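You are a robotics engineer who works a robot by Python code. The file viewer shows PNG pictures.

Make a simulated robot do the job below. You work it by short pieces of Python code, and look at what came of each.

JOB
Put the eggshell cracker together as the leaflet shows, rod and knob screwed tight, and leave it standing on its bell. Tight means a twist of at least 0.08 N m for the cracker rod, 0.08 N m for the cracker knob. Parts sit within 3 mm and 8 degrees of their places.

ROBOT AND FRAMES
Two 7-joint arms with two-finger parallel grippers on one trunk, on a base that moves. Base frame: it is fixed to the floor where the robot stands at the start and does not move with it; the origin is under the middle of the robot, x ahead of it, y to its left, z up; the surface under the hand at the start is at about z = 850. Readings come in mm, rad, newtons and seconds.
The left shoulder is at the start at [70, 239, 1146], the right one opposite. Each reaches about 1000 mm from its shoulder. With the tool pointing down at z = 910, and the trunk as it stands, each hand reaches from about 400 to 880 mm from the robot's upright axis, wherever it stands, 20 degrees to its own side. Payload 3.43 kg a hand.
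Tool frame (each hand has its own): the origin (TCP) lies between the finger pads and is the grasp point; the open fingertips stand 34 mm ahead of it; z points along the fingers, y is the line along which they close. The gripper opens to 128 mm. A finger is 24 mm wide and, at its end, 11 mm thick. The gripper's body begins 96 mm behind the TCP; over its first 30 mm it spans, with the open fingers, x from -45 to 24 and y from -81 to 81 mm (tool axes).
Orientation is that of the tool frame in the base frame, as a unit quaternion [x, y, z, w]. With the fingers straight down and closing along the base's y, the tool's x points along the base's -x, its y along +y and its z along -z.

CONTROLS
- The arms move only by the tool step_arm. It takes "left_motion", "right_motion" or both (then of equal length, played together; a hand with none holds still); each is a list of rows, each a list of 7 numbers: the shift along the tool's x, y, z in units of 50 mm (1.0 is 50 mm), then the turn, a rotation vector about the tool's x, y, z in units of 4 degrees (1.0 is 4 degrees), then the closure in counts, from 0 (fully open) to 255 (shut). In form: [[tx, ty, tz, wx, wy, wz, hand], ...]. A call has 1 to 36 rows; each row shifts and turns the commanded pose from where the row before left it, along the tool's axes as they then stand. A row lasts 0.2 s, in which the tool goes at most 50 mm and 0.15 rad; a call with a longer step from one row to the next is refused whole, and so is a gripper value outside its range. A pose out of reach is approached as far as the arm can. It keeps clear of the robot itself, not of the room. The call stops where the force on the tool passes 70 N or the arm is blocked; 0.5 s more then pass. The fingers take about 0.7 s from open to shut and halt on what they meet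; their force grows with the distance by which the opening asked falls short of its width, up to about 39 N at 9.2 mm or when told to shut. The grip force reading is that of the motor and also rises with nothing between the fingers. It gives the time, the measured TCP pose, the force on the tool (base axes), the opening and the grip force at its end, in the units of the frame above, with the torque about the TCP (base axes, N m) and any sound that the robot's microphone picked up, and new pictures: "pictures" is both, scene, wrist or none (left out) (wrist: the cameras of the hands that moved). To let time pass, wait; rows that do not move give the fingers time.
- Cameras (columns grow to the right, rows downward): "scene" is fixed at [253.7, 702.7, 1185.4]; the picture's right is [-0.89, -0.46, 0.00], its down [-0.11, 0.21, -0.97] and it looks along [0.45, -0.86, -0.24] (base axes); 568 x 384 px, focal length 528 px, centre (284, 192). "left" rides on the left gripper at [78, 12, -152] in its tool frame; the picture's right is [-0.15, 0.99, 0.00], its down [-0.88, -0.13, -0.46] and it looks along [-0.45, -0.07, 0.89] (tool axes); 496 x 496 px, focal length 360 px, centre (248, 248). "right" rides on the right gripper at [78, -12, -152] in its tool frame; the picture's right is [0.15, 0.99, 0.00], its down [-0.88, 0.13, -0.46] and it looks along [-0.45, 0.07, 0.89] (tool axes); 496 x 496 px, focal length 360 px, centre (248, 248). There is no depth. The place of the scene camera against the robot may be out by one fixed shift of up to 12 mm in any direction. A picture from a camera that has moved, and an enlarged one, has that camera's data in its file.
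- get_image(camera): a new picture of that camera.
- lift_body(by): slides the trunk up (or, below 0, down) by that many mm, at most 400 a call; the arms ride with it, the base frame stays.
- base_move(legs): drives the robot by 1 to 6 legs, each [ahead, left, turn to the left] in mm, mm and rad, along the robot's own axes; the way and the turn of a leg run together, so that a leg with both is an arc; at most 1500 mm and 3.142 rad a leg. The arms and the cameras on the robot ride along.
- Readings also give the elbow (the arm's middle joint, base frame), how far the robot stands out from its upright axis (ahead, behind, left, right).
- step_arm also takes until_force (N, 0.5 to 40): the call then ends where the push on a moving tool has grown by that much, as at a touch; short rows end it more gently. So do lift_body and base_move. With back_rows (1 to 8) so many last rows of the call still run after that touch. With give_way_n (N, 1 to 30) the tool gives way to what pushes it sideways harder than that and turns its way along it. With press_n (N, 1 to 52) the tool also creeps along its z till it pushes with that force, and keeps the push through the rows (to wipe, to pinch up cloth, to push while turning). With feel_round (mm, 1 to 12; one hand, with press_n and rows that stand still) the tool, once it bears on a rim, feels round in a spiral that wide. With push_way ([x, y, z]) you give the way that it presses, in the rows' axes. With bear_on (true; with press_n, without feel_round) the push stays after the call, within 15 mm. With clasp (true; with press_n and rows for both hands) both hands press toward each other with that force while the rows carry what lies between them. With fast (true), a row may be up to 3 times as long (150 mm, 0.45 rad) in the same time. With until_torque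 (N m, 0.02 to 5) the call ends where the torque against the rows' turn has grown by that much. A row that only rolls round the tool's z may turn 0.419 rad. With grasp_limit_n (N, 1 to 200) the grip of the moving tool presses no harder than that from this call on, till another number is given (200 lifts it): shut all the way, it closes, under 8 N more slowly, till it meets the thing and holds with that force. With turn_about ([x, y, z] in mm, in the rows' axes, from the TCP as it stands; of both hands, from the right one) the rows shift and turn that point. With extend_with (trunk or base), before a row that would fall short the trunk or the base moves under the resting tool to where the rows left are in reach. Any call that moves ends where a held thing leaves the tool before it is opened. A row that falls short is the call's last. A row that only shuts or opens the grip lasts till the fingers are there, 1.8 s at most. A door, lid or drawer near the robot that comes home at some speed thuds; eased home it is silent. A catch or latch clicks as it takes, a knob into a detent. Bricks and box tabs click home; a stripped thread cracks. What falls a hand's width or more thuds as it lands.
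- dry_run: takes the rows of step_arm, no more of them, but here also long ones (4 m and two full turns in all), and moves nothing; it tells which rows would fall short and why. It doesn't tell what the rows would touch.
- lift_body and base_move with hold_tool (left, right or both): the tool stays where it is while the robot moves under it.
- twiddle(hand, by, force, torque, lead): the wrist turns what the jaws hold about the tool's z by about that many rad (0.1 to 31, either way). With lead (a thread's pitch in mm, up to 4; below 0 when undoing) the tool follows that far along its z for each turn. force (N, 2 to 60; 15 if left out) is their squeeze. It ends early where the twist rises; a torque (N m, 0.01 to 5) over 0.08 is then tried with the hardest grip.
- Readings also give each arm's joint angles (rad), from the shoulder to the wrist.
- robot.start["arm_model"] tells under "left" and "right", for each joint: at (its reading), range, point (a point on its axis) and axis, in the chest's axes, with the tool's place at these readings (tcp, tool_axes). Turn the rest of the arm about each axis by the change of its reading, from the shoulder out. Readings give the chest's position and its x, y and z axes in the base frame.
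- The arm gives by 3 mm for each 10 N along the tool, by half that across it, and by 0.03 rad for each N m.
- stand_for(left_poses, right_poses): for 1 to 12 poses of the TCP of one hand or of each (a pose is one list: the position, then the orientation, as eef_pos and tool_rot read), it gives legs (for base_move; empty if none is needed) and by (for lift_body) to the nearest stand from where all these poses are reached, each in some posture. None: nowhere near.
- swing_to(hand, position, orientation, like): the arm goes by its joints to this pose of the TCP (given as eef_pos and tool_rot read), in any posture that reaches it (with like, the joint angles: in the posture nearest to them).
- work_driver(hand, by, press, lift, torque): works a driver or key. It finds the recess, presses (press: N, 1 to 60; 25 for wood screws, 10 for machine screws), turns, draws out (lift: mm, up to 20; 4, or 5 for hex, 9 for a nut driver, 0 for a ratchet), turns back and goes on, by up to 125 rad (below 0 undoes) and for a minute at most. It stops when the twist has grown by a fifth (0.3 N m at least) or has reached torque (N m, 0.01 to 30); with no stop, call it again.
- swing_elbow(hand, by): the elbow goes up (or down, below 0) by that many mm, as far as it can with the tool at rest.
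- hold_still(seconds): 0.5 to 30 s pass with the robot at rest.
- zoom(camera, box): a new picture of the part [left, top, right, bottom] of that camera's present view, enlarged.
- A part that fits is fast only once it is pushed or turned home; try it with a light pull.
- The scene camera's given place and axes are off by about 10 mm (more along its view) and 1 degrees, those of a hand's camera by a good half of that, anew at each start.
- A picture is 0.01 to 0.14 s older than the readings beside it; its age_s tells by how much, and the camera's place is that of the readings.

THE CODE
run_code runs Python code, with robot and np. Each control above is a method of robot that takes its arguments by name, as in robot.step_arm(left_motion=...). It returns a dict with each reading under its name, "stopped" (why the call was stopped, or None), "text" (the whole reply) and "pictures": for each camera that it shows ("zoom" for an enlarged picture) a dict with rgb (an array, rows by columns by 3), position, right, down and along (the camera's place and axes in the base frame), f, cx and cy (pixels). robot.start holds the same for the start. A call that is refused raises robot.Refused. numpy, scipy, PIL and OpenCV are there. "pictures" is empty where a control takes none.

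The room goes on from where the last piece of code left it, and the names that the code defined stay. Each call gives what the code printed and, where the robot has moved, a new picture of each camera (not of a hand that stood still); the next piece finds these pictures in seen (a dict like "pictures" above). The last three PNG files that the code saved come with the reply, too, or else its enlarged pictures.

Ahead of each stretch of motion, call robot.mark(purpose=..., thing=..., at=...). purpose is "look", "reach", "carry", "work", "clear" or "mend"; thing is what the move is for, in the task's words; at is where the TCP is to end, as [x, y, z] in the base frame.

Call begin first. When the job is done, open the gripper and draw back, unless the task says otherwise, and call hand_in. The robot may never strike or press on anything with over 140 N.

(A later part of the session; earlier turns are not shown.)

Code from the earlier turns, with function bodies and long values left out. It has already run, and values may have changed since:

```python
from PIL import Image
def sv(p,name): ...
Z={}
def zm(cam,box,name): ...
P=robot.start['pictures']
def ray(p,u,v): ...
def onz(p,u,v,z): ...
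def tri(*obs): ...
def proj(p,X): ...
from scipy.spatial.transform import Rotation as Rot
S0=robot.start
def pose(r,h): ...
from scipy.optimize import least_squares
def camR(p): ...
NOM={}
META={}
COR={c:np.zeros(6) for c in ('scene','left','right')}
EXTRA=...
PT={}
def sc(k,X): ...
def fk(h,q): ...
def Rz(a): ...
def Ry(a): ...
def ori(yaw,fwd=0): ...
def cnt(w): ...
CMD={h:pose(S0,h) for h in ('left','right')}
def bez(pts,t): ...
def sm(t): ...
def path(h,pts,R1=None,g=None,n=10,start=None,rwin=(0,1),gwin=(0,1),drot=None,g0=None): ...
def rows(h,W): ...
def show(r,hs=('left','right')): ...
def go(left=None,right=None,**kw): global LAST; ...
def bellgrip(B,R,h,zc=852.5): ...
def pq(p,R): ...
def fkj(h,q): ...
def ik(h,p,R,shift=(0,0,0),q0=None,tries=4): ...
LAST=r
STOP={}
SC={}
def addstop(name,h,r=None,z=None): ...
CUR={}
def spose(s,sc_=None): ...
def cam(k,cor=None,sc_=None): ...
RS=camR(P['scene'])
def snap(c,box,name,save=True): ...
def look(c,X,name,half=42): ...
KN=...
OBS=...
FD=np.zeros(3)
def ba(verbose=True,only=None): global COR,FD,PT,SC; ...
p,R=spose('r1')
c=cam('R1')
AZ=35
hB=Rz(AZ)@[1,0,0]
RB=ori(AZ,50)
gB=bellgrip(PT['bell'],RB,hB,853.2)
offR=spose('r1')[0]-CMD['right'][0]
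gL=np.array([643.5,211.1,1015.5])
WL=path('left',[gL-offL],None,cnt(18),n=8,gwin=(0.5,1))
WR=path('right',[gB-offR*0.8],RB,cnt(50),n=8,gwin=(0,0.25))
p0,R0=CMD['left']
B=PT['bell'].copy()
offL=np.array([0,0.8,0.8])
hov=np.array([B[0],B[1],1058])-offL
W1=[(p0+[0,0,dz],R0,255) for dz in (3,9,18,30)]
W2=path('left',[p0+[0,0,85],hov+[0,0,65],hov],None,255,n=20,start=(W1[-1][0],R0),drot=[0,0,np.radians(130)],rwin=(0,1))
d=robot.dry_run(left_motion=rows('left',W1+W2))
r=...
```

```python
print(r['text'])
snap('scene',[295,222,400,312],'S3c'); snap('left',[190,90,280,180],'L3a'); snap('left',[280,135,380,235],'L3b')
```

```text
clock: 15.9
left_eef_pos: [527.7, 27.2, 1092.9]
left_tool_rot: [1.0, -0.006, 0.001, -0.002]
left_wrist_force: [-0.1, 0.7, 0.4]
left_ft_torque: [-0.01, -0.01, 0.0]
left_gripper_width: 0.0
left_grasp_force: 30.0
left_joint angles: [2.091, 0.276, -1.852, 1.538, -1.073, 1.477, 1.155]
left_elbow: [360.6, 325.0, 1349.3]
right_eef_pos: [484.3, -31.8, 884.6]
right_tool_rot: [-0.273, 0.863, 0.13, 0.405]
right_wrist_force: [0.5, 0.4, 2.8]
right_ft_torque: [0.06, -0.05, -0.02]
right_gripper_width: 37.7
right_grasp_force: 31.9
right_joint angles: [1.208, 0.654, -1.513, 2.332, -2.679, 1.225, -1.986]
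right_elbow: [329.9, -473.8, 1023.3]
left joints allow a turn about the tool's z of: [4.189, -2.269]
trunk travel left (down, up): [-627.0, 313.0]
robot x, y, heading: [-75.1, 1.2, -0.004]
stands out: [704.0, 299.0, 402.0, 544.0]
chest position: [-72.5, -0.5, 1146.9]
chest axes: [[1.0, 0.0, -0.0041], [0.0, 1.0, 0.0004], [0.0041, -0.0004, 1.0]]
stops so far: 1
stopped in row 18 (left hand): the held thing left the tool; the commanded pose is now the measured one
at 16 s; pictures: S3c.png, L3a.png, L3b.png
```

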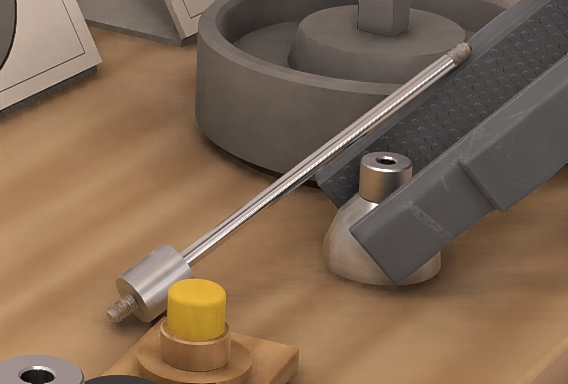

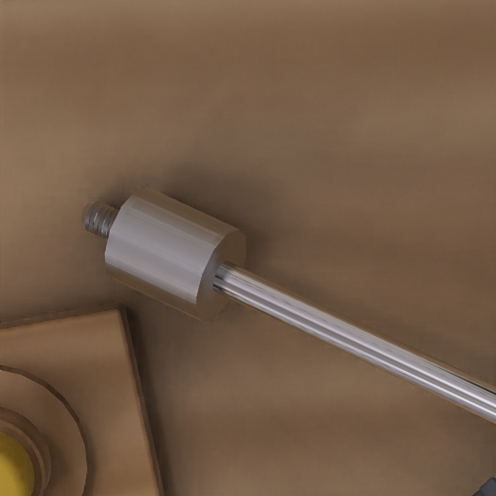

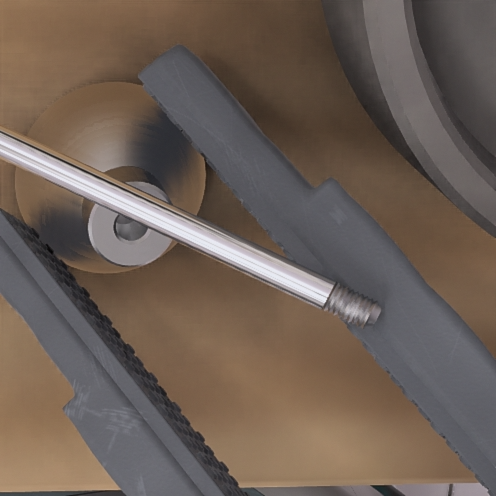

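View /workdir/runs/start0/L2a.png

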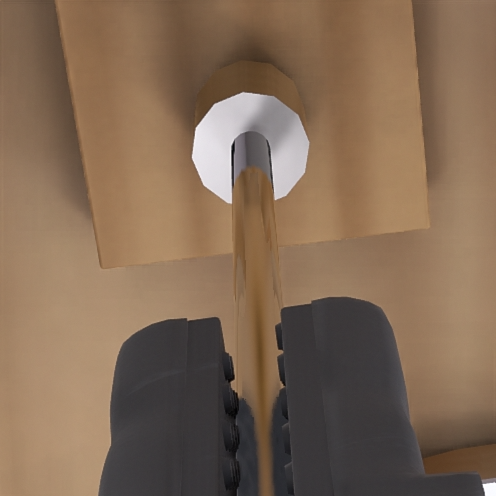

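View /workdir/runs/start0/L2b.png

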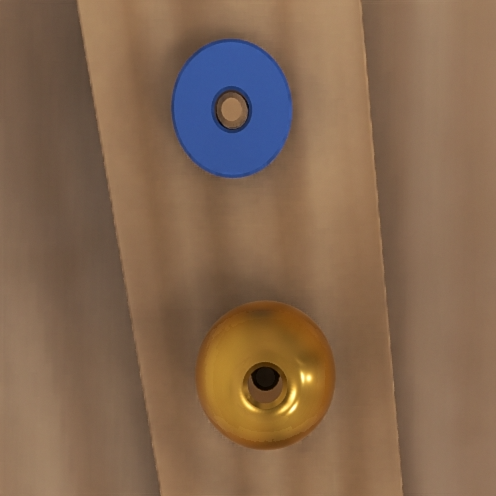

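```python
OBS+=[('blkA','L2a',429,227),('blkB','L2a',103,269),('ring','L2b',231.5,109),('ball','L2b',265.5,374.5),('ballhole','L2b',266,385),
('bell2','R2',207.5,341),('bell2','S2b',186,178),('ring','R2',250,420),('blkD','R2',145,385),
('bell3','R3',252,150),('bell3','S3b',283,285.5),('bell3','L3b',131,224),('ring','R3',312,261),('blkD','R3',162,210)]
ba(only=['bell','bell2','bell3','ring','ball','rodtop','blkA'])
T,e1=tri((cam('S3c'),468,48),(cam('L3b'),377,314)); Bt,e2=tri((cam('S3c'),112,314),(cam('L3a'),90,213))
u=(T-Bt)/np.linalg.norm(T-Bt); print(T,e1,Bt,e2,np.linalg.norm(T-Bt),u,np.degrees(np.arcsin(u[2])),np.degrees(np.arctan2(-u[1],-u[0])))
print('collar top',tri((cam('S3c'),178,266),(cam('L3a'),221,275)),'collar bottom',tri((cam('S3c'),133,302),(cam('L3a'),127,231)))
def boxes(h,w):
    s=12 if h=='left' else -12
    return [([-12,w/2,-16],[12,w/2+13,34]),([-12,-w/2-13,-16],[12,-w/2,34]),([-13,w/2,-96],[13,w/2+18,-16]),([-13,-w/2-18,-96],[13,-w/2,-16]),
            ([-25,-86,-140],[25,86,-96]),([-46,-24,-142],[-24,24,-96]),([-44,-44,-275],[44,44,-140]),([44,s-18,-195],[100,s+18,-140])]
def cloud(h,p,R,w):
    out=[]
    for a,b in boxes(h,w):
        g=np.stack(np.meshgrid(*[np.linspace(a[i],b[i],max(2,int((b[i]-a[i])/6)+1)) for i in range(3)]),-1).reshape(-1,3); out.append(g)
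    return np.concatenate(out)@R.T+p
def dist(pts,h,p,R,w):
    q=(pts-p)@R; return min(np.linalg.norm(np.maximum(0,np.maximum(np.array(a)-q,q-np.array(b))),axis=1).min() for a,b in boxes(h,w))
def clr(pL,RL,wL): return round(dist(cloud('left',pL,RL,wL),'right',*CMD['right'],38),1)
CH=np.array(LAST['chest position']); CA=np.array(LAST['chest axes']).T
yawR=np.degrees(np.arctan2(-u[1],-u[0]))
for sdist in (65,72):
  for lean in (0,10,15,20):
    R=ori(yawR,lean); G=Bt+u*sdist; p=G-R[:,2]*18; cl=cloud('left',p,R,20)
    print(sdist,lean,G,'clear',clr(p,R,20),'minz',cl[:,2].min().round(1),'bell',np.linalg.norm(cl[cl[:,2]<890][:,:2]-PT['bell3'][:2],axis=1).min().round(1),ik('left',p,R,tries=1))
for az in (-50,-60,-70,-90,-120,-135,-150,-165):
    R=ori(az+180,-50); p=np.array([*PT['bell3'][:2],889+68])-R[:,2]*18
    print(az,clr(p,R,5),ik('left',p,R,tries=1,q0=[1.5,.5,-1.5,1.6,-1.5,1,0]))
```

```text
scene [12.98 -6.63 -0.55] [-0.68 -0.25 -0.73]
left [ 4.79 -4.55  1.52] [-0.02  0.06  0.05]
right [ 1.34  3.04 -7.72] [-0.05 -0.18  0.55]
l0 [-0.08  0.05 -0.02] [ 0.06 -0.03  0.05] [ 492.97  173.5  1161.25]
r0 [-0.17  0.02  0.22] [ 0.05 -0.01 -0.03] [ 478.88 -208.53 1110.34]
l1 [ 0.14 -0.36 -0.7 ] [-0.09 -0.02 -0.01] [ 642.55  210.43 1085.33]
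r1 [-0.1  -0.05 -0.08] [-0.    0.02  0.02] [456.56 -55.14 913.83]
l2 [-0.26  0.54  0.1 ] [ 0.06  0.04 -0.03] [ 643.66  211.81 1016.84]
r2 [ 0.19 -0.14  0.48] [ 0.01 -0.02 -0.01] [484.88 -30.86 884.54]
l3 [-0.05  0.27 -0.01] [ 0.05  0.01 -0.01] [ 527.59   27.57 1093.62]
r3 [ 0.29 -0.32 -0.01] [-0.03  0.01 -0.02] [484.25 -31.23 885.12]
fd [-0.17  0.68  0.28]
bell [497.67 -22.47 888.53]
bell2 [497.49 -21.94 888.6 ]
bell3 [497.2  -22.25 888.72]
ring [641.85 114.41 876.87]
ball [642.77 164.01 881.44]
rodtop [ 643.54  210.89 1027.57]
blkA [616.28 234.35 867.66]
cost 38.063333570012176
[482.33 -63.46 920.82] [0.18, 0.18] [557.98  71.87 854.98] [0.21, 0.21] 168.43483745007546 [-0.45 -0.8   0.39] 23.007536198298027 60.79601614588083
collar top (array([544.75,  48.63, 866.03]), [0.18, 0.18]) collar bottom (array([553.78,  65.21, 857.54]), [0.07, 0.07])
65 0 [528.79  19.65 880.39] clear 10.6 minz 864.4 bell 40.1 (np.float64(0.68), array([ 1.74,  0.28, -1.86,  1.62, -1.41,  1.33, -0.78]), array([ 408.83,  326.59, 1210.38]))
65 10 [528.79  19.65 880.39] clear 12.2 minz 862.5 bell 38.7 (np.float64(0.6), array([ 1.77,  0.2 , -1.9 ,  1.63, -1.5 ,  1.41, -0.68]), array([ 412.54,  292.42, 1222.77]))
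65 15 [528.79  19.65 880.39] clear 3.0 minz 861.8 bell 38.2 (np.float64(0.55), array([ 1.79,  0.15, -1.92,  1.63, -1.53,  1.45, -0.63]), array([ 413.63,  273.95, 1227.32]))
65 20 [528.79  19.65 880.39] clear 0.0 minz 861.2 bell 37.7 (np.float64(0.51), array([ 1.79,  0.11, -1.95,  1.63, -1.56,  1.5 , -0.59]), array([ 414.15,  254.8 , 1230.59]))
72 0 [525.64  14.03 883.12] clear 5.7 minz 867.1 bell 33.7 (np.float64(0.67), array([ 1.74,  0.27, -1.85,  1.62, -1.41,  1.34, -0.77]), array([ 409.54,  323.08, 1210.48]))
72 10 [525.64  14.03 883.12] clear 6.6 minz 865.3 bell 32.3 (np.float64(0.59), array([ 1.77,  0.19, -1.89,  1.63, -1.49,  1.42, -0.67]), array([ 412.96,  288.57, 1223.06]))
72 15 [525.64  14.03 883.12] clear 1.4 minz 864.6 bell 31.8 (np.float64(0.54), array([ 1.79,  0.14, -1.91,  1.63, -1.53,  1.46, -0.63]), array([ 413.88,  269.98, 1227.67]))
72 20 [525.64  14.03 883.12] clear 0.0 minz 864.0 bell 31.3 (np.float64(0.5), array([ 1.79,  0.1 , -1.94,  1.63, -1.56,  1.51, -0.59]), array([ 414.21,  250.74, 1230.98]))
-50 24.5 (np.float64(0.26), array([ 1.58,  0.63, -1.67,  2.25, -2.34,  0.92,  1.04]), array([ 359.32,  463.53, 1148.69]))
-60 32.8 (np.float64(0.33), array([ 1.49,  0.67, -1.55,  2.18, -2.13,  0.83,  0.65]), array([ 347.28,  480.29, 1117.79]))
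-70 33.9 (np.float64(0.42), array([ 1.45,  0.69, -1.5 ,  2.1 , -1.85,  0.76,  0.26]), array([ 341.89,  486.68, 1108.09]))
-90 31.7 (np.float64(0.63), array([ 1.38,  0.65, -1.38,  1.88, -1.33,  0.88, -0.48]), array([ 347.52,  473.45, 1084.41]))
-120 32.4 (np.float64(0.87), array([ 1.6 ,  0.49, -1.7 ,  1.49, -0.69,  1.14, -1.34]), array([ 386.71,  410.78, 1155.48]))
-135 34.2 (np.float64(0.67), array([ 1.7 ,  0.34, -1.9 ,  1.28, -0.47,  1.34, -1.68]), array([ 404.88,  353.09, 1191.02]))
-150 35.1 (np.float64(0.45), array([ 1.77,  0.16, -2.11,  1.07, -0.3 ,  1.55, -1.99]), array([ 414.95,  280.63, 1216.44]))
-165 33.1 (np.float64(0.23), array([ 1.8 , -0.03, -2.33,  0.86, -0.18,  1.78, -2.29]), array([ 414.44,  203.24, 1222.47]))
at 16 s; pictures: none, as the robot has not moved
```

```python
RG=ori(yawR,8); G=Bt+u*66; offL=np.array([0,0.6,0.9]); pG=G-RG[:,2]*15-offL
W=path('left',[pG-RG[:,2]*170,pG-RG[:,2]*130,pG-RG[:,2]*70,pG],RG,cnt(20),n=24,rwin=(0,0.8),gwin=(0,0.3))
print([clr(p,R,20) for p,R,g in W]); print([(round(p[2]),round(np.degrees(Rot.from_matrix(R@RG.T).magnitude()))) for p,R,g in W])
def check(left=None,right=None):
    a={}; ok=True
    for h,Wx in (('left',left),('right',right)):
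        if Wx:
            rr=np.array(rows(h,Wx)); a[h+'_motion']=rr.tolist()
            ms=np.linalg.norm(rr[:,:3],axis=1).max()*50; mr=np.radians(np.linalg.norm(rr[:,3:6],axis=1).max()*4)
            print(h,len(rr),'max step',round(ms,1),round(mr,3)); ok&=ms<=50 and mr<=0.15
    t=robot.dry_run(**a)['text']; print(t); return ok and 'every row' in t
if check(left=W) and min(clr(p,R,20) for p,R,g in W)>6:
    robot.mark(purpose='mend',thing='cracker rod',at=[float(x) for x in pG])
    r=go(left=W,grasp_limit_n=20)
    addstop('l4','left')
    look('left',G,'L4',60); snap('scene',[295,222,400,312],'S4')
```

```text
[np.float64(116.2), np.float64(112.1), np.float64(107.3), np.float64(101.9), np.float64(96.4), np.float64(91.0), np.float64(85.9), np.float64(81.5), np.float64(77.6), np.float64(72.9), np.float64(70.1), np.float64(69.3), np.float64(69.1), np.float64(61.0), np.float64(53.1), np.float64(46.5), np.float64(39.0), np.float64(31.9), np.float64(25.0), np.float64(18.2), np.float64(12.2), np.float64(10.6), np.float64(10.6), np.float64(10.5)]
[(1091, 115), (1088, 111), (1085, 106), (1080, 100), (1075, 93), (1069, 86), (1062, 79), (1054, 72), (1045, 64), (1036, 56), (1026, 49), (1015, 41), (1003, 34), (992, 27), (979, 20), (967, 14), (955, 9), (944, 4), (933, 1), (922, 0), (913, 0), (905, 0), (899, 0), (895, 0)]
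left 24 max step 12.3 0.135
every row is in reach
t 21.1 stopped None
left pos [526.8  16.9 895.9] err [-0.52  0.48  1.17] roterr [ 0.12 -0.05  0.05] F [0.1, -0.3, -0.1] T [0.01, 0.01, 0.0] w 19.6 gf 0.1 
   q [1.735, 0.227, -1.838, 1.649, -1.52, 1.438, -0.677] elbow [414.3, 304.5, 1208.1]
right pos [483.8 -31.3 885.5] err [-1.21  0.22  2.49] roterr [ 0.35 -0.17  0.2 ] F [-0.3, 0.6, 1.0] T [0.08, -0.05, -0.02] w 37.4 gf 31.3 
   q [1.211, 0.653, -1.511, 2.335, -2.676, 1.23, -1.984] elbow [327.0, -475.5, 1020.1]
at 21 s; pictures: scene, left, L4.png, S4.png
```

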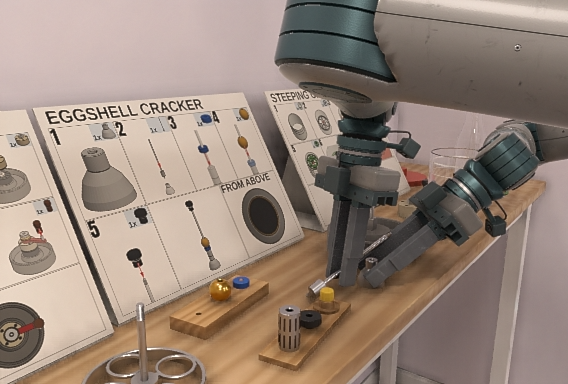

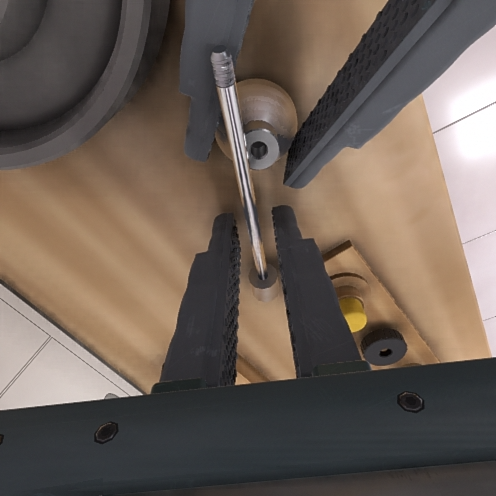

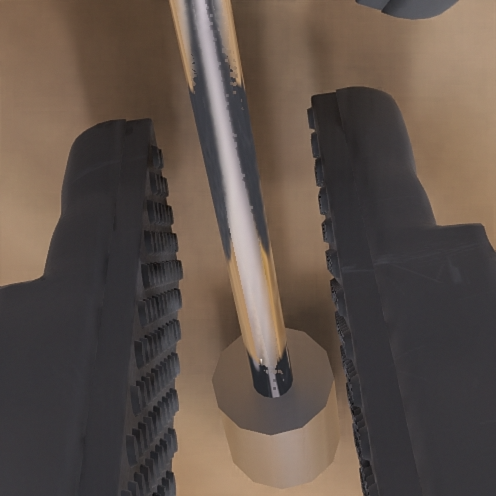

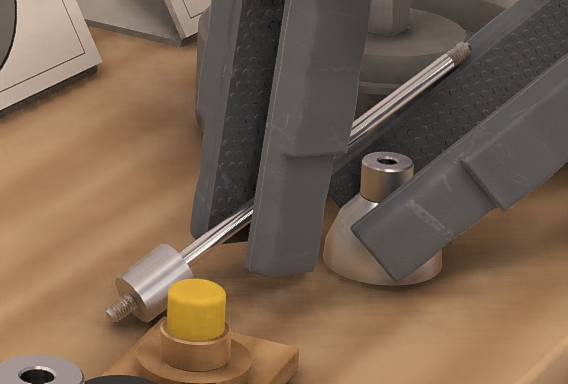

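```python
p0,R0=CMD['left']
robot.mark(purpose='mend',thing='cracker rod',at=[float(x) for x in p0+[0,0,15]])
r=go(left=[(p0,R0,255)]*2,grasp_limit_n=20)
addstop('l5','left'); snap('left',[170,40,330,320],'L5')
if 2<r['left_gripper_width']<7:
    r=go(left=path('left',[p0+[0,0,15]],n=5))
    addstop('l6','left'); snap('left',[170,40,330,320],'L6'); snap('scene',[295,212,400,302],'S6')
```

```text
t 22.4 stopped None
left pos [526.8  17.  895.9] err [-0.52  0.58  1.17] roterr [0.1  0.21 0.06] F [0.3, 0.3, 0.6] T [-0.05, -0.03, -0.02] w 5.2 gf 20.5 
   q [1.735, 0.225, -1.838, 1.646, -1.517, 1.442, -0.679] elbow [414.3, 304.5, 1208.1]
right pos [483.8 -31.3 885.5] err [-1.21  0.22  2.49] roterr [ 0.35 -0.17  0.2 ] F [0.2, -0.4, 2.0] T [0.06, -0.04, -0.02] w 37.4 gf 31.7 
   q [1.211, 0.653, -1.511, 2.337, -2.676, 1.23, -1.984] elbow [327.0, -475.5, 1020.1]
t 23.8 stopped None
left pos [526.3  17.3 911.4] err [-1.02  0.88  1.67] roterr [0.16 0.11 0.06] F [-0.3, 0.3, -0.5] T [-0.05, 0.01, 0.02] w 5.2 gf 20.1 
   q [1.754, 0.229, -1.824, 1.648, -1.497, 1.459, -0.684] elbow [411.8, 305.5, 1214.8]
right pos [483.8 -31.3 885.6] err [-1.21  0.22  2.59] roterr [ 0.35 -0.17  0.2 ] F [0.6, 0.1, 1.8] T [-0.01, -0.07, 0.01] w 37.4 gf 31.2 
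   q [1.211, 0.653, -1.511, 2.335, -2.676, 1.23, -1.984] elbow [327.0, -475.5, 1020.1]
at 24 s; pictures: scene, left, L5.png, L6.png, S6.png
```

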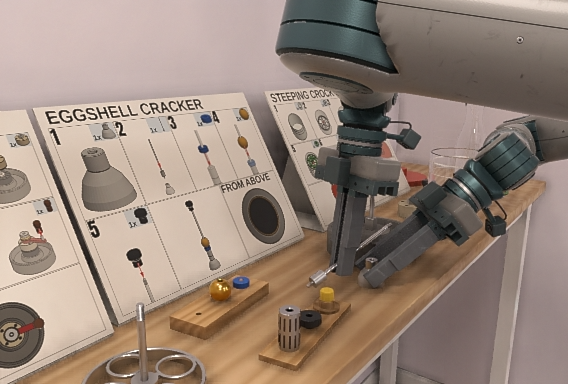

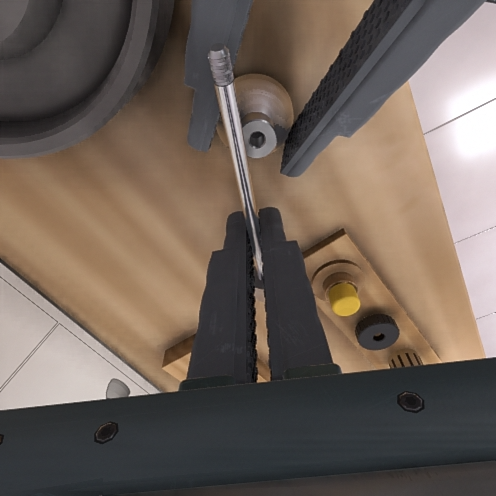

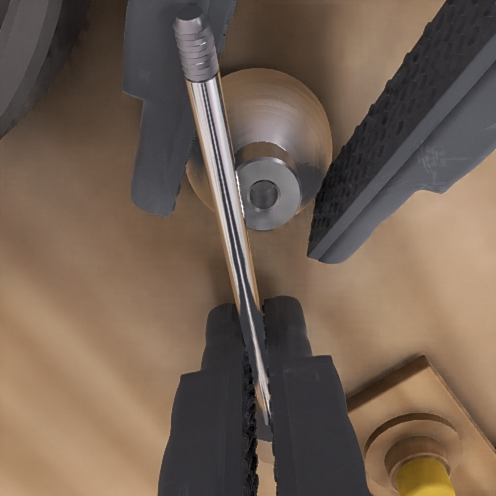

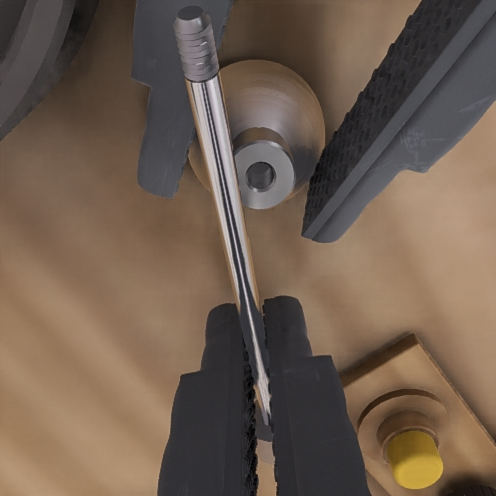

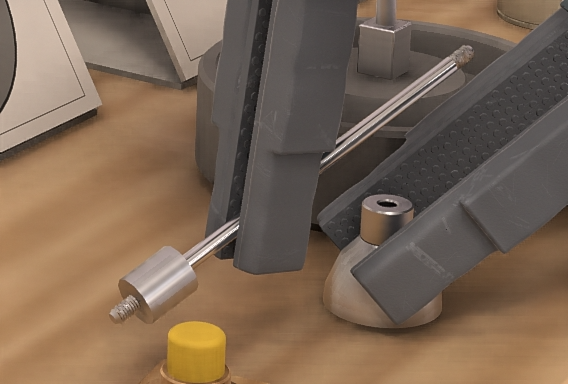

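```python
p,R=spose('l6'); T6,e=tri((cam('L6'),190,12.5),(cam('S6'),470,50)); Tt=R.T@(T6-p)
o,d=ray(cam('S6'),115,315); ts=np.linspace(500,1000,5001); X=o+ts[:,None]*d; L=np.linalg.norm(X-T6,axis=1); i=np.argmin(np.abs(L-168.45)+1000*(ts>ts[np.argmin(L)])); St=R.T@(X[i]-p)
print(Tt,e,St); p5,R5=spose('l4'); print(R5.T@(T-p5),R5.T@(Bt-p5))
ut=Tt-St; ut[1]=0; ut/=np.linalg.norm(ut); ang=np.degrees(np.arccos(-ut[2])); print(ut,ang)
St0=St.copy(); St0[1]=0
B=PT['bell3'].copy()
R1=ori(125,-ang); print(R1@ut)
p1=B+[0,0,8]-R1@St0-offL
p0=CMD['left'][0]
W=path('left',[p0+[0,0,75],p1+[8,15,40],p1],R1,n=18,rwin=(0.05,0.9))
for q,Q,g in W:
    rod=np.array([q+Q@(St0+ut*s) for s in np.linspace(0,169,40)])
    print(q,'tip',rod[0],'top',rod[-1],clr(q,Q,5),round(dist(rod,'right',*CMD['right'],38),1))
ok=check(left=W)
```

```text
[ 87.72  -0.26 -37.63] [0.28, 0.28] [-56.2   -1.04  49.92]
[ 87.68   0.47 -37.67] [-56.62   0.25  49.2 ]
[ 0.85  0.   -0.52] 58.68686719043097
[ 0. -0.  1.]
[527.27  16.4  914.81] tip [557.64  70.98 872.98] top [482.35 -64.47 940.4 ] 17.6 17.4
[527.03  16.3  922.14] tip [555.38  69.92 877.74] top [485.24 -64.95 951.58] 21.2 27.3
[526.44  16.02 931.08] tip [552.27  68.15 883.48] top [488.64 -65.24 965.44] 26.8 31.7
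[525.36  15.51 940.95] tip [548.34  65.46 889.69] top [492.23 -65.12 981.14] 32.8 31.6
[523.68  14.69 951.09] tip [543.64  61.67 895.9 ] top [495.72 -64.39 997.76] 39.2 39.3
[521.38  13.53 960.86] tip [538.31  56.69 901.69] top [ 498.85  -62.88 1014.42] 45.5 51.5
[518.49  12.   969.7 ] tip [532.56  50.54 906.71] top [ 501.43  -60.49 1030.26] 50.6 62.6
[515.11  10.11 977.15] tip [526.65  43.3  910.7 ] top [ 503.3   -57.22 1044.53] 55.0 59.4
[511.41   7.92 982.88] tip [520.85  35.17 913.47] top [ 504.42  -53.15 1056.61] 56.2 54.8
[507.57   5.47 986.68] tip [515.44  26.45 914.93] top [ 504.78  -48.43 1066.06] 55.9 49.8
[503.8    2.85 988.5 ] tip [510.65  17.45 915.08] top [ 504.49  -43.3  1072.66] 54.9 44.1
[500.29   0.15 988.43] tip [506.63   8.53 914.  ] top [ 503.68  -38.03 1076.43] 53.4 37.9
[497.18  -2.51 986.72] tip [503.48   0.05 911.86] top [ 502.52  -32.91 1077.61] 51.6 31.7
[494.6   -5.04 983.74] tip [501.17  -7.67 908.91] top [ 501.2   -28.23 1076.65] 48.2 26.6
[492.56  -7.33 979.99] tip [499.63 -14.34 905.48] top [ 499.89  -24.23 1074.19] 42.4 23.4
[491.08  -9.28 976.02] tip [498.68 -19.73 901.97] top [ 498.75  -21.13 1070.96] 34.6 22.2
[490.08 -10.81 972.42] tip [497.79 -21.83 898.46] top [ 497.79  -21.83 1067.46] 30.8 21.0
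[489.49 -11.84 969.77] tip [497.2  -22.85 895.82] top [ 497.2   -22.85 1064.82] 28.6 20.3
left 18 max step 10.3 0.128
every row is in reach
at 24 s; pictures: scene
```

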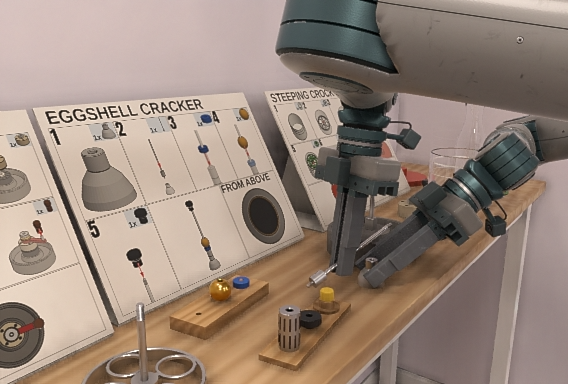

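```python
robot.mark(purpose='mend',thing='cracker rod',at=[float(x) for x in p1])
r=go(left=W)
addstop('l7','left');addstop('r7','right')
snap('right',[180,225,300,345],'R7'); snap('scene',[324,212,419,276],'S7'); snap('left',[170,40,330,320],'L7')
```

```text
t 27.7 stopped None
left pos [490.2  -9.5 971.5] err [0.71 2.34 1.73] roterr [ 0.1  -0.28 -0.09] F [0.0, 0.2, -1.1] T [0.03, 0.02, -0.02] w 5.2 gf 20.6 
   q [1.333, 0.698, -1.449, 2.276, -2.424, 0.857, 0.831] elbow [331.4, 490.4, 1068.8]
right pos [483.7 -30.8 885.9] err [-1.31  0.72  2.89] roterr [ 0.15 -0.23  0.1 ] F [0.7, -1.0, 1.8] T [0.02, -0.06, -0.03] w 37.1 gf 30.4 
   q [1.21, 0.653, -1.513, 2.334, -2.677, 1.229, -1.984] elbow [329.2, -474.9, 1022.5]
at 28 s; pictures: scene, left, R7.png, S7.png, L7.png
```

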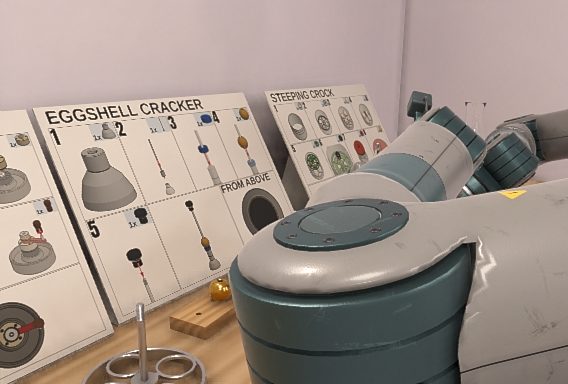

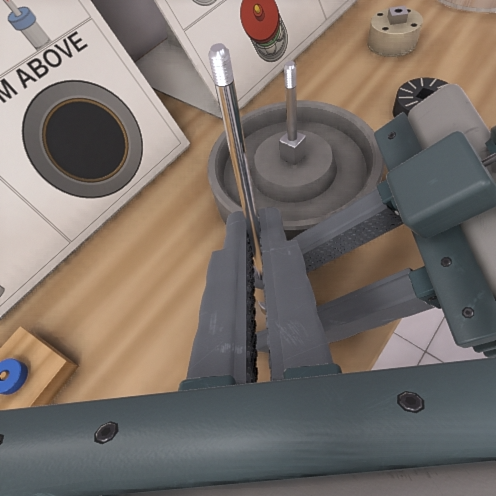

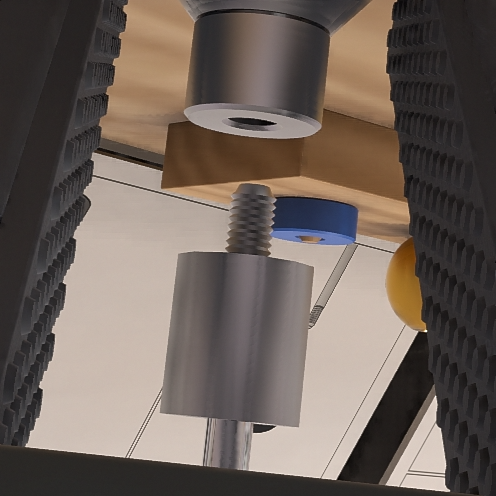

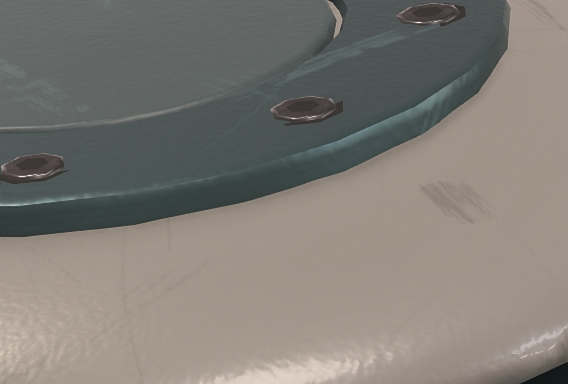

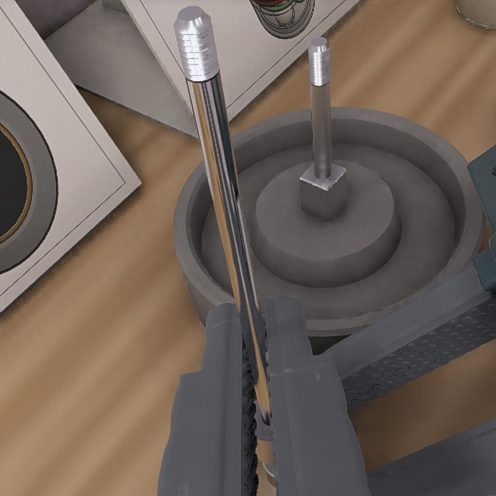

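```python
c=cam('R7'); p,R=spose('l7')
def onplane(c,u_,v_,p0,n):
    o,d=ray(c,u_,v_); return o+d*((p0-o)@n)/(d@n)
print('pred tip',p+R@St0,'axis',R@ut,'spin proj',proj(cam('L7'),PT['spin']))
print('tip',onplane(c,254,186,p,R[:,1]),'collar b',onplane(c,246,259,p,R[:,1]),'collar t',onplane(c,230.3,419.5,p,R[:,1]),'shaft',onplane(c,226,466,p,R[:,1]))
print('hole',onplane(c,253,121,B,R[:,1]),B)
print('top',onplane(cam('L7'),190,12.5,p,R[:,1]), p+R@Tt)
z=snap('right',[215,245,270,300],'R7z'); print(z['f'],sc('R7z',B+[0,0,10]))
snap('left',[225,270,305,385],'L7z')
```

```text
pred tip [498.74 -21.21 897.37] axis [-0. -0.  1.] spin proj [319.28  44.34]
tip [497.08 -18.83 896.59] collar b [497.05 -18.87 906.18] collar t [496.84 -18.74 926.51] shaft [496.76 -18.68 932.21]
hole [496.22 -20.85 888.39] [497.2  -22.25 888.72]
top [ 497.58  -21.02 1066.37] [ 498.15  -21.37 1065.82]
3241.9 0.059070473469281064
at 28 s; pictures: R7z.png, L7z.png
```

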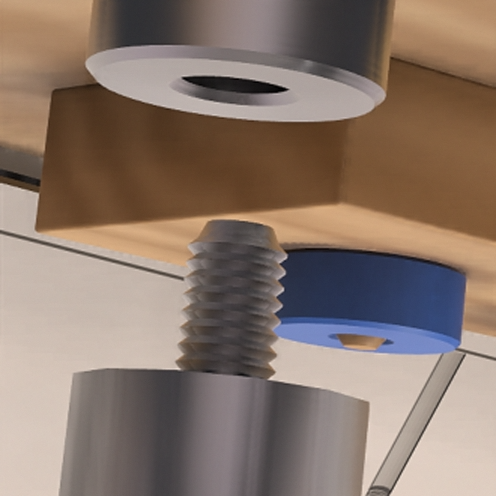

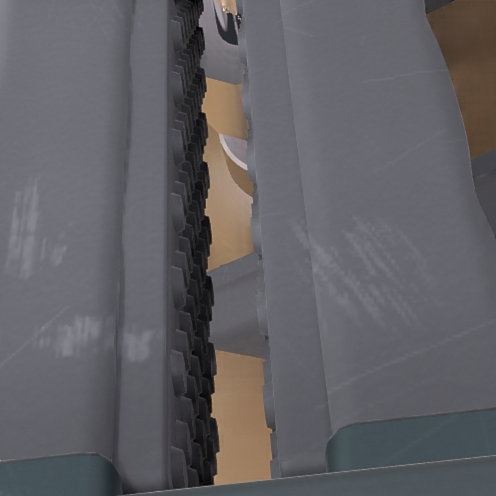

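```python
import cv2
def overlay(k,circs,name,scale=1):
    im=np.ascontiguousarray(Z[k]['rgb'].astype('uint8')); c=cam(k)
    if scale!=1: im=cv2.resize(im,None,fx=scale,fy=scale,interpolation=cv2.INTER_CUBIC)
    for C_,rad in circs:
        for a in np.linspace(0,2*np.pi,48,endpoint=False):
            q=proj(c,np.array(C_)+[rad*np.cos(a),rad*np.sin(a),0])*scale; cv2.circle(im,(int(q[0]),int(q[1])),1,(0,255,0),-1)
    Image.fromarray(im).save(name)
overlay('L7z',[(B-[0,0,.5],9),(B-[0,0,12],9),([497,-18.8,906.2],9)],'o.png')
```

```text
at 28 s; pictures: o.png
```

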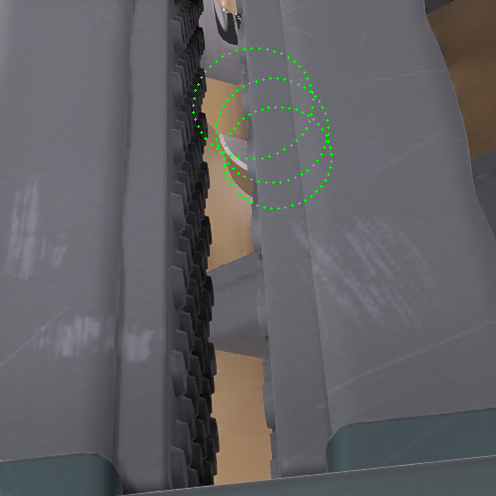

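```python
p0,R0=CMD['left']; dxy=np.array([-0.85,-1.9,0])
W=[(p0+dxy*f+[0,0,-dz],R0,255) for f,dz in ((0.6,1.5),(1,3.5),(1,5.5),(1,7),(1,8),(1,8.8),(1,9.6),(1,10.4),(1,11.2),(1,12),(1,12.7),(1,13.4))]
robot.mark(purpose='carry',thing='cracker rod',at=[float(x) for x in W[-1][0]])
r=go(left=W,until_force=3)
addstop('l8','left');addstop('r8','right')
snap('right',[180,225,300,345],'R8'); snap('left',[170,40,330,320],'L8'); snap('right',[215,240,270,295],'R8z')
```

```text
t 30.6 stopped None
left pos [489.  -10.9 958.8] err [0.36 2.84 2.43] roterr [-0.11  0.01  0.01] F [1.2, 0.0, -1.5] T [0.02, -0.11, 0.03] w 5.2 gf 20.2 
   q [1.3, 0.695, -1.449, 2.271, -2.454, 0.853, 0.833] elbow [330.1, 491.3, 1057.0]
right pos [483.7 -31.3 886. ] err [-1.31  0.22  2.99] roterr [ 0.25 -0.2   0.15] F [-1.3, 0.1, 3.0] T [-0.03, -0.04, -0.01] w 37.1 gf 30.7 
   q [1.21, 0.653, -1.511, 2.334, -2.677, 1.229, -1.984] elbow [329.2, -474.9, 1022.5]
at 31 s; pictures: scene, left, R8.png, L8.png, R8z.png
```

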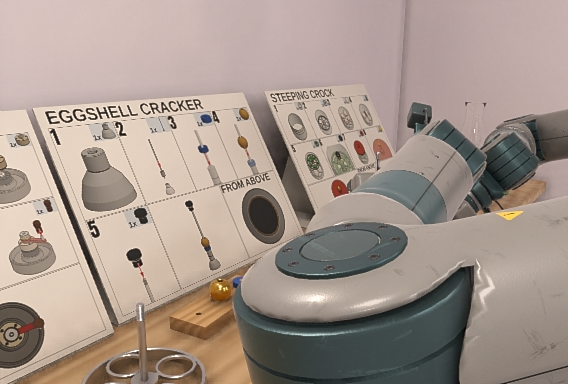

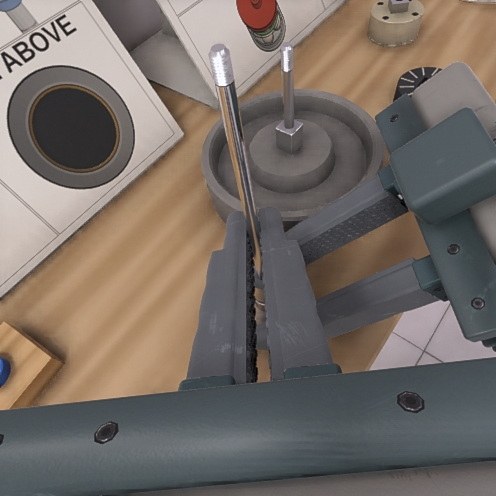

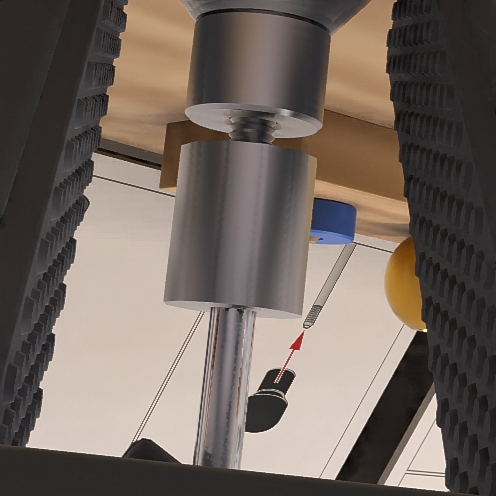

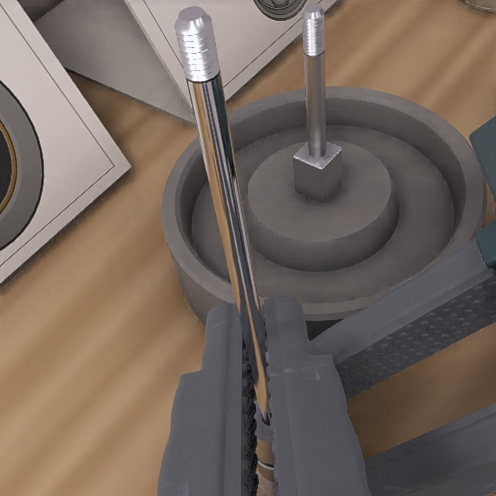

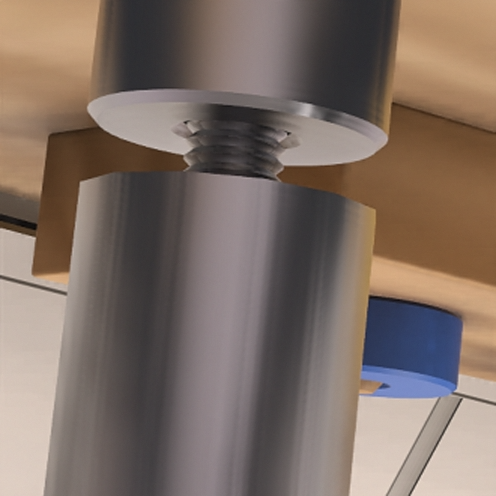

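```python
p0,R0=CMD['left']
W=[(p0+[0.5,0,-dz],R0,255) for dz in (0.5,1,1.5,2,2.5,3,3.5,4)]
robot.mark(purpose='work',thing='cracker rod',at=[float(x) for x in p0-[0,0,2]])
r=go(left=W,until_force=3)
addstop('l9','left');addstop('r9','right')
snap('left',[170,40,330,320],'L9'); snap('right',[215,240,270,295],'R9z')
```

```text
t 31.9 stopped stopped in row 4 (left hand): the force on the tool changed by as much as was asked; the commanded pose now lies on the row's line, as far along as the tool got
left pos [489.2 -11.1 958.8] err [0. 0. 0.] roterr [0. 0. 0.] F [-0.1, 0.3, 0.6] T [0.07, 0.03, 0.01] w 5.2 gf 20.4 
   q [1.3, 0.693, -1.447, 2.269, -2.449, 0.855, 0.831] elbow [333.2, 489.0, 1057.9]
right pos [483.7 -31.4 886. ] err [-1.31  0.12  2.99] roterr [ 0.32 -0.07  0.21] F [-0.8, 0.4, 1.1] T [0.02, -0.04, 0.01] w 37.1 gf 30.0 
   q [1.21, 0.654, -1.511, 2.334, -2.674, 1.227, -1.986] elbow [329.2, -474.9, 1022.5]
at 32 s; pictures: scene, L9.png, R9z.png
```

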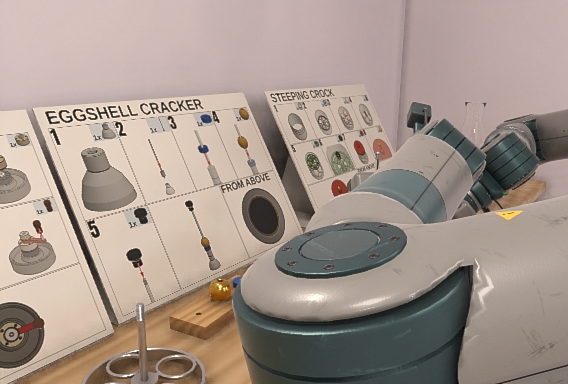

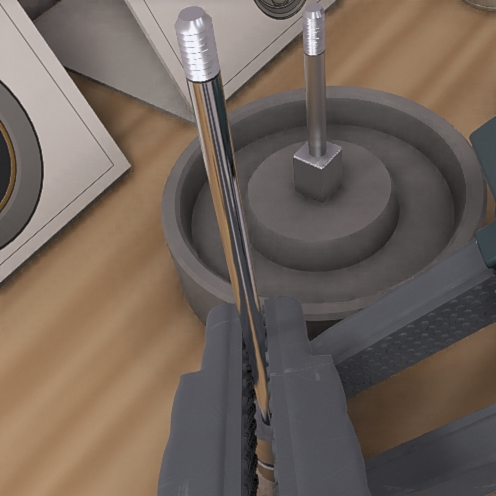

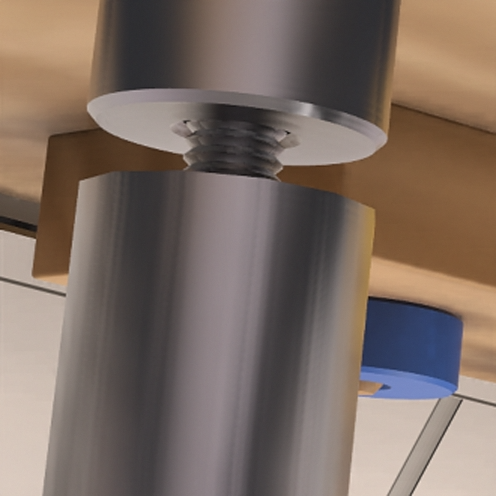

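```python
c=cam('S0'); a=onz(c,119,325,851); b=onz(c,303,239,851); e=(a-b)/np.linalg.norm(a-b); tl=onplane(c,33,108,a,e); nrm=np.cross(e,tl-a); nrm/=np.linalg.norm(nrm); nrm*=-np.sign(nrm[0]); print(a,b,tl,nrm)
p0,R0=CMD['left']; gp=St0+ut*(-St0[0]/ut[0]); A=p0+R0@gp; print(gp,A)
W=[]; n=16
for i in range(1,n+1):
    t=i/n; s=0.5*t+0.5*sm(t); Q=Rz(-95*s)@R0
    W.append((A+np.array([0.6,1.2,-0.2])*s+[0,0,-0.7*min(1,i/2)]-Q@gp,Q,255))
wr=W[-1][0]-W[-1][1][:,2]*236; print('wrist',wr,'to leaflet',(wr-a)@nrm,[clr(q,Q,5) for q,Q,g in W[::3]])
if check(left=W) and (wr-a)@nrm>110:
    robot.mark(purpose='work',thing='cracker rod',at=[float(x) for x in W[-1][0]])
    r=go(left=W)
    addstop('l10','left');addstop('r10','right')
    snap('left',[170,40,330,320],'L10'); snap('right',[215,240,270,295],'R10z'); snap('scene',[290,140,450,300],'S10')
```

```text
[733.36 258.41 851.  ] [ 673.05 -149.4   851.  ] [ 883.67  236.19 1114.26] [-0.86  0.13  0.5 ]
[ 0.    0.   15.73] [496.86 -22.12 950.6 ]
wrist [ 683.86   85.82 1080.97] to leaflet 135.50143351126616 [np.float64(25.5), np.float64(27.1), np.float64(26.2), np.float64(24.7), np.float64(26.2), np.float64(27.2)]
left 16 max step 1.8 0.129
every row is in reach
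t 35.4 stopped None
left pos [508.2 -15.1 958. ] err [-0.91 -0.85  0.1 ] roterr [ 0.17 -0.17  0.18] F [-2.3, -0.8, 3.0] T [-0.06, 0.03, 0.01] w 5.0 gf 19.7 
   q [1.417, 0.211, -1.426, 0.997, -0.757, 1.808, -1.707] elbow [414.9, 298.1, 1085.0]
right pos [483.4 -31.5 887.7] err [-1.61  0.02  4.69] roterr [ 0.87 -0.28  0.28] F [1.3, 2.7, 5.7] T [0.1, -0.14, -0.01] w 35.3 gf 20.5 
   q [1.21, 0.656, -1.508, 2.337, -2.677, 1.225, -1.981] elbow [332.7, -475.6, 1025.0]
at 35 s; pictures: scene, right, left, L10.png, R10z.png, S10.png
```

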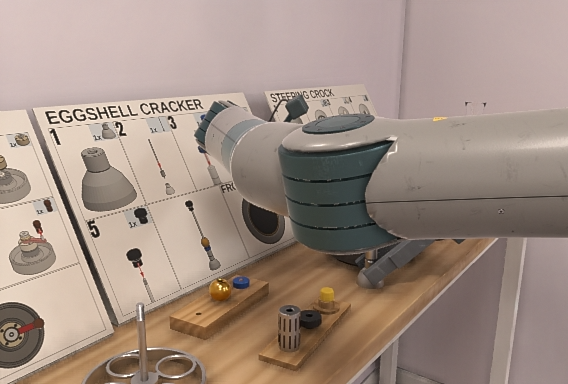

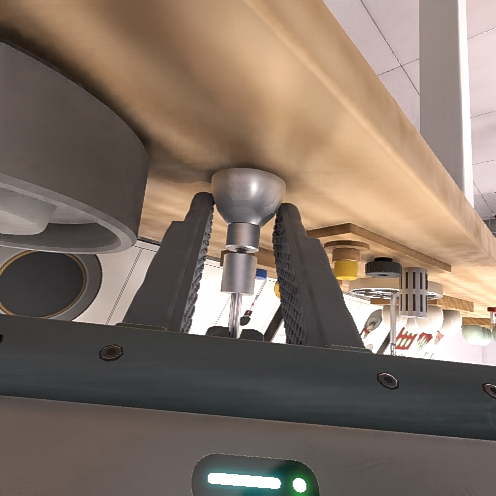

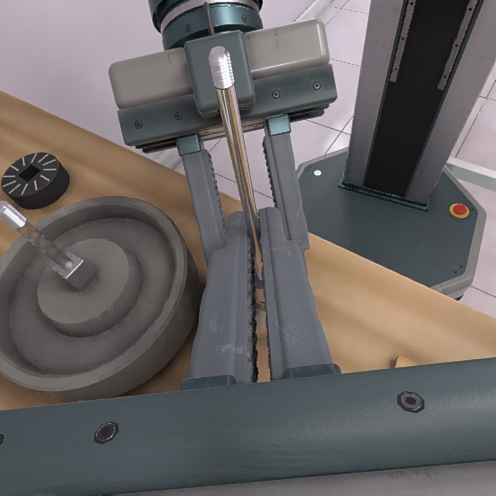

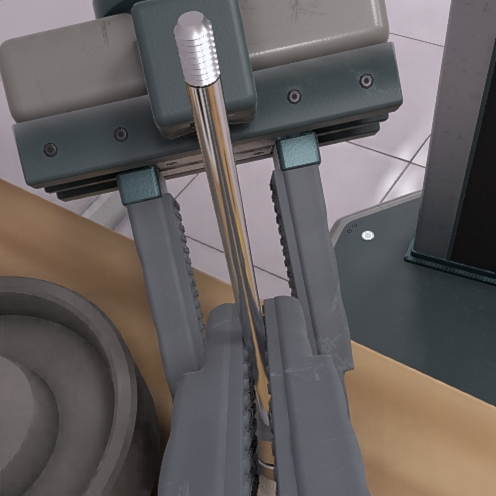

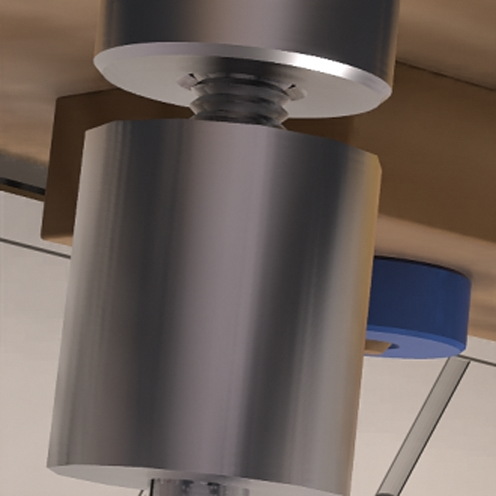

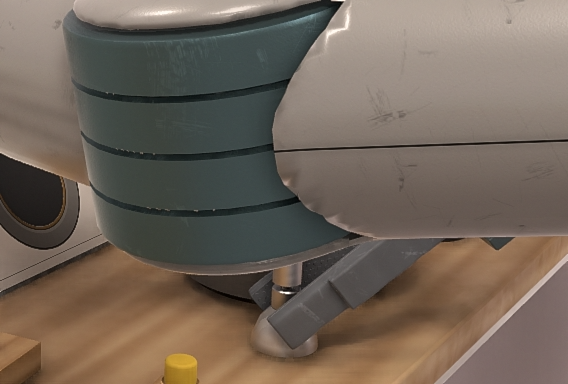

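```python
print(r['text'][-600:])
snap('scene',[340,240,420,294],'S10b'); snap('right',[170,140,340,310],'R10'); 
p,R=spose('r10'); print(p+R@[12,0,34])
overlay('R10',[([*B[:2],850.6],21),([*B[:2],888.5],9)],'o.png',2)
```

```text
right_tool_rot: [-0.272, 0.862, 0.134, 0.407]
right_wrist_force: [1.3, 2.7, 5.7]
right_ft_torque: [0.1, -0.14, -0.01]
right_gripper_width: 35.3
right_grasp_force: 20.5
right_joint angles: [1.21, 0.656, -1.508, 2.337, -2.677, 1.225, -1.981]
right_elbow: [332.7, -475.6, 1025.0]
left joints allow a turn about the tool's z of: [1.396, -5.236]
trunk travel left (down, up): [-628.0, 312.0]
robot x, y, heading: [-75.1, 1.2, -0.004]
stands out: [824.0, 299.0, 377.0, 545.0]
chest position: [-71.6, -1.2, 1148.2]
chest axes: [[1.0, 0.0, -0.004], [0.0, 1.0, 0.0007], [0.004, -0.0007, 1.0]]
stops so far: 1
[498.95 -20.21 857.28]
at 35 s; pictures: S10b.png, R10.png, o.png
```

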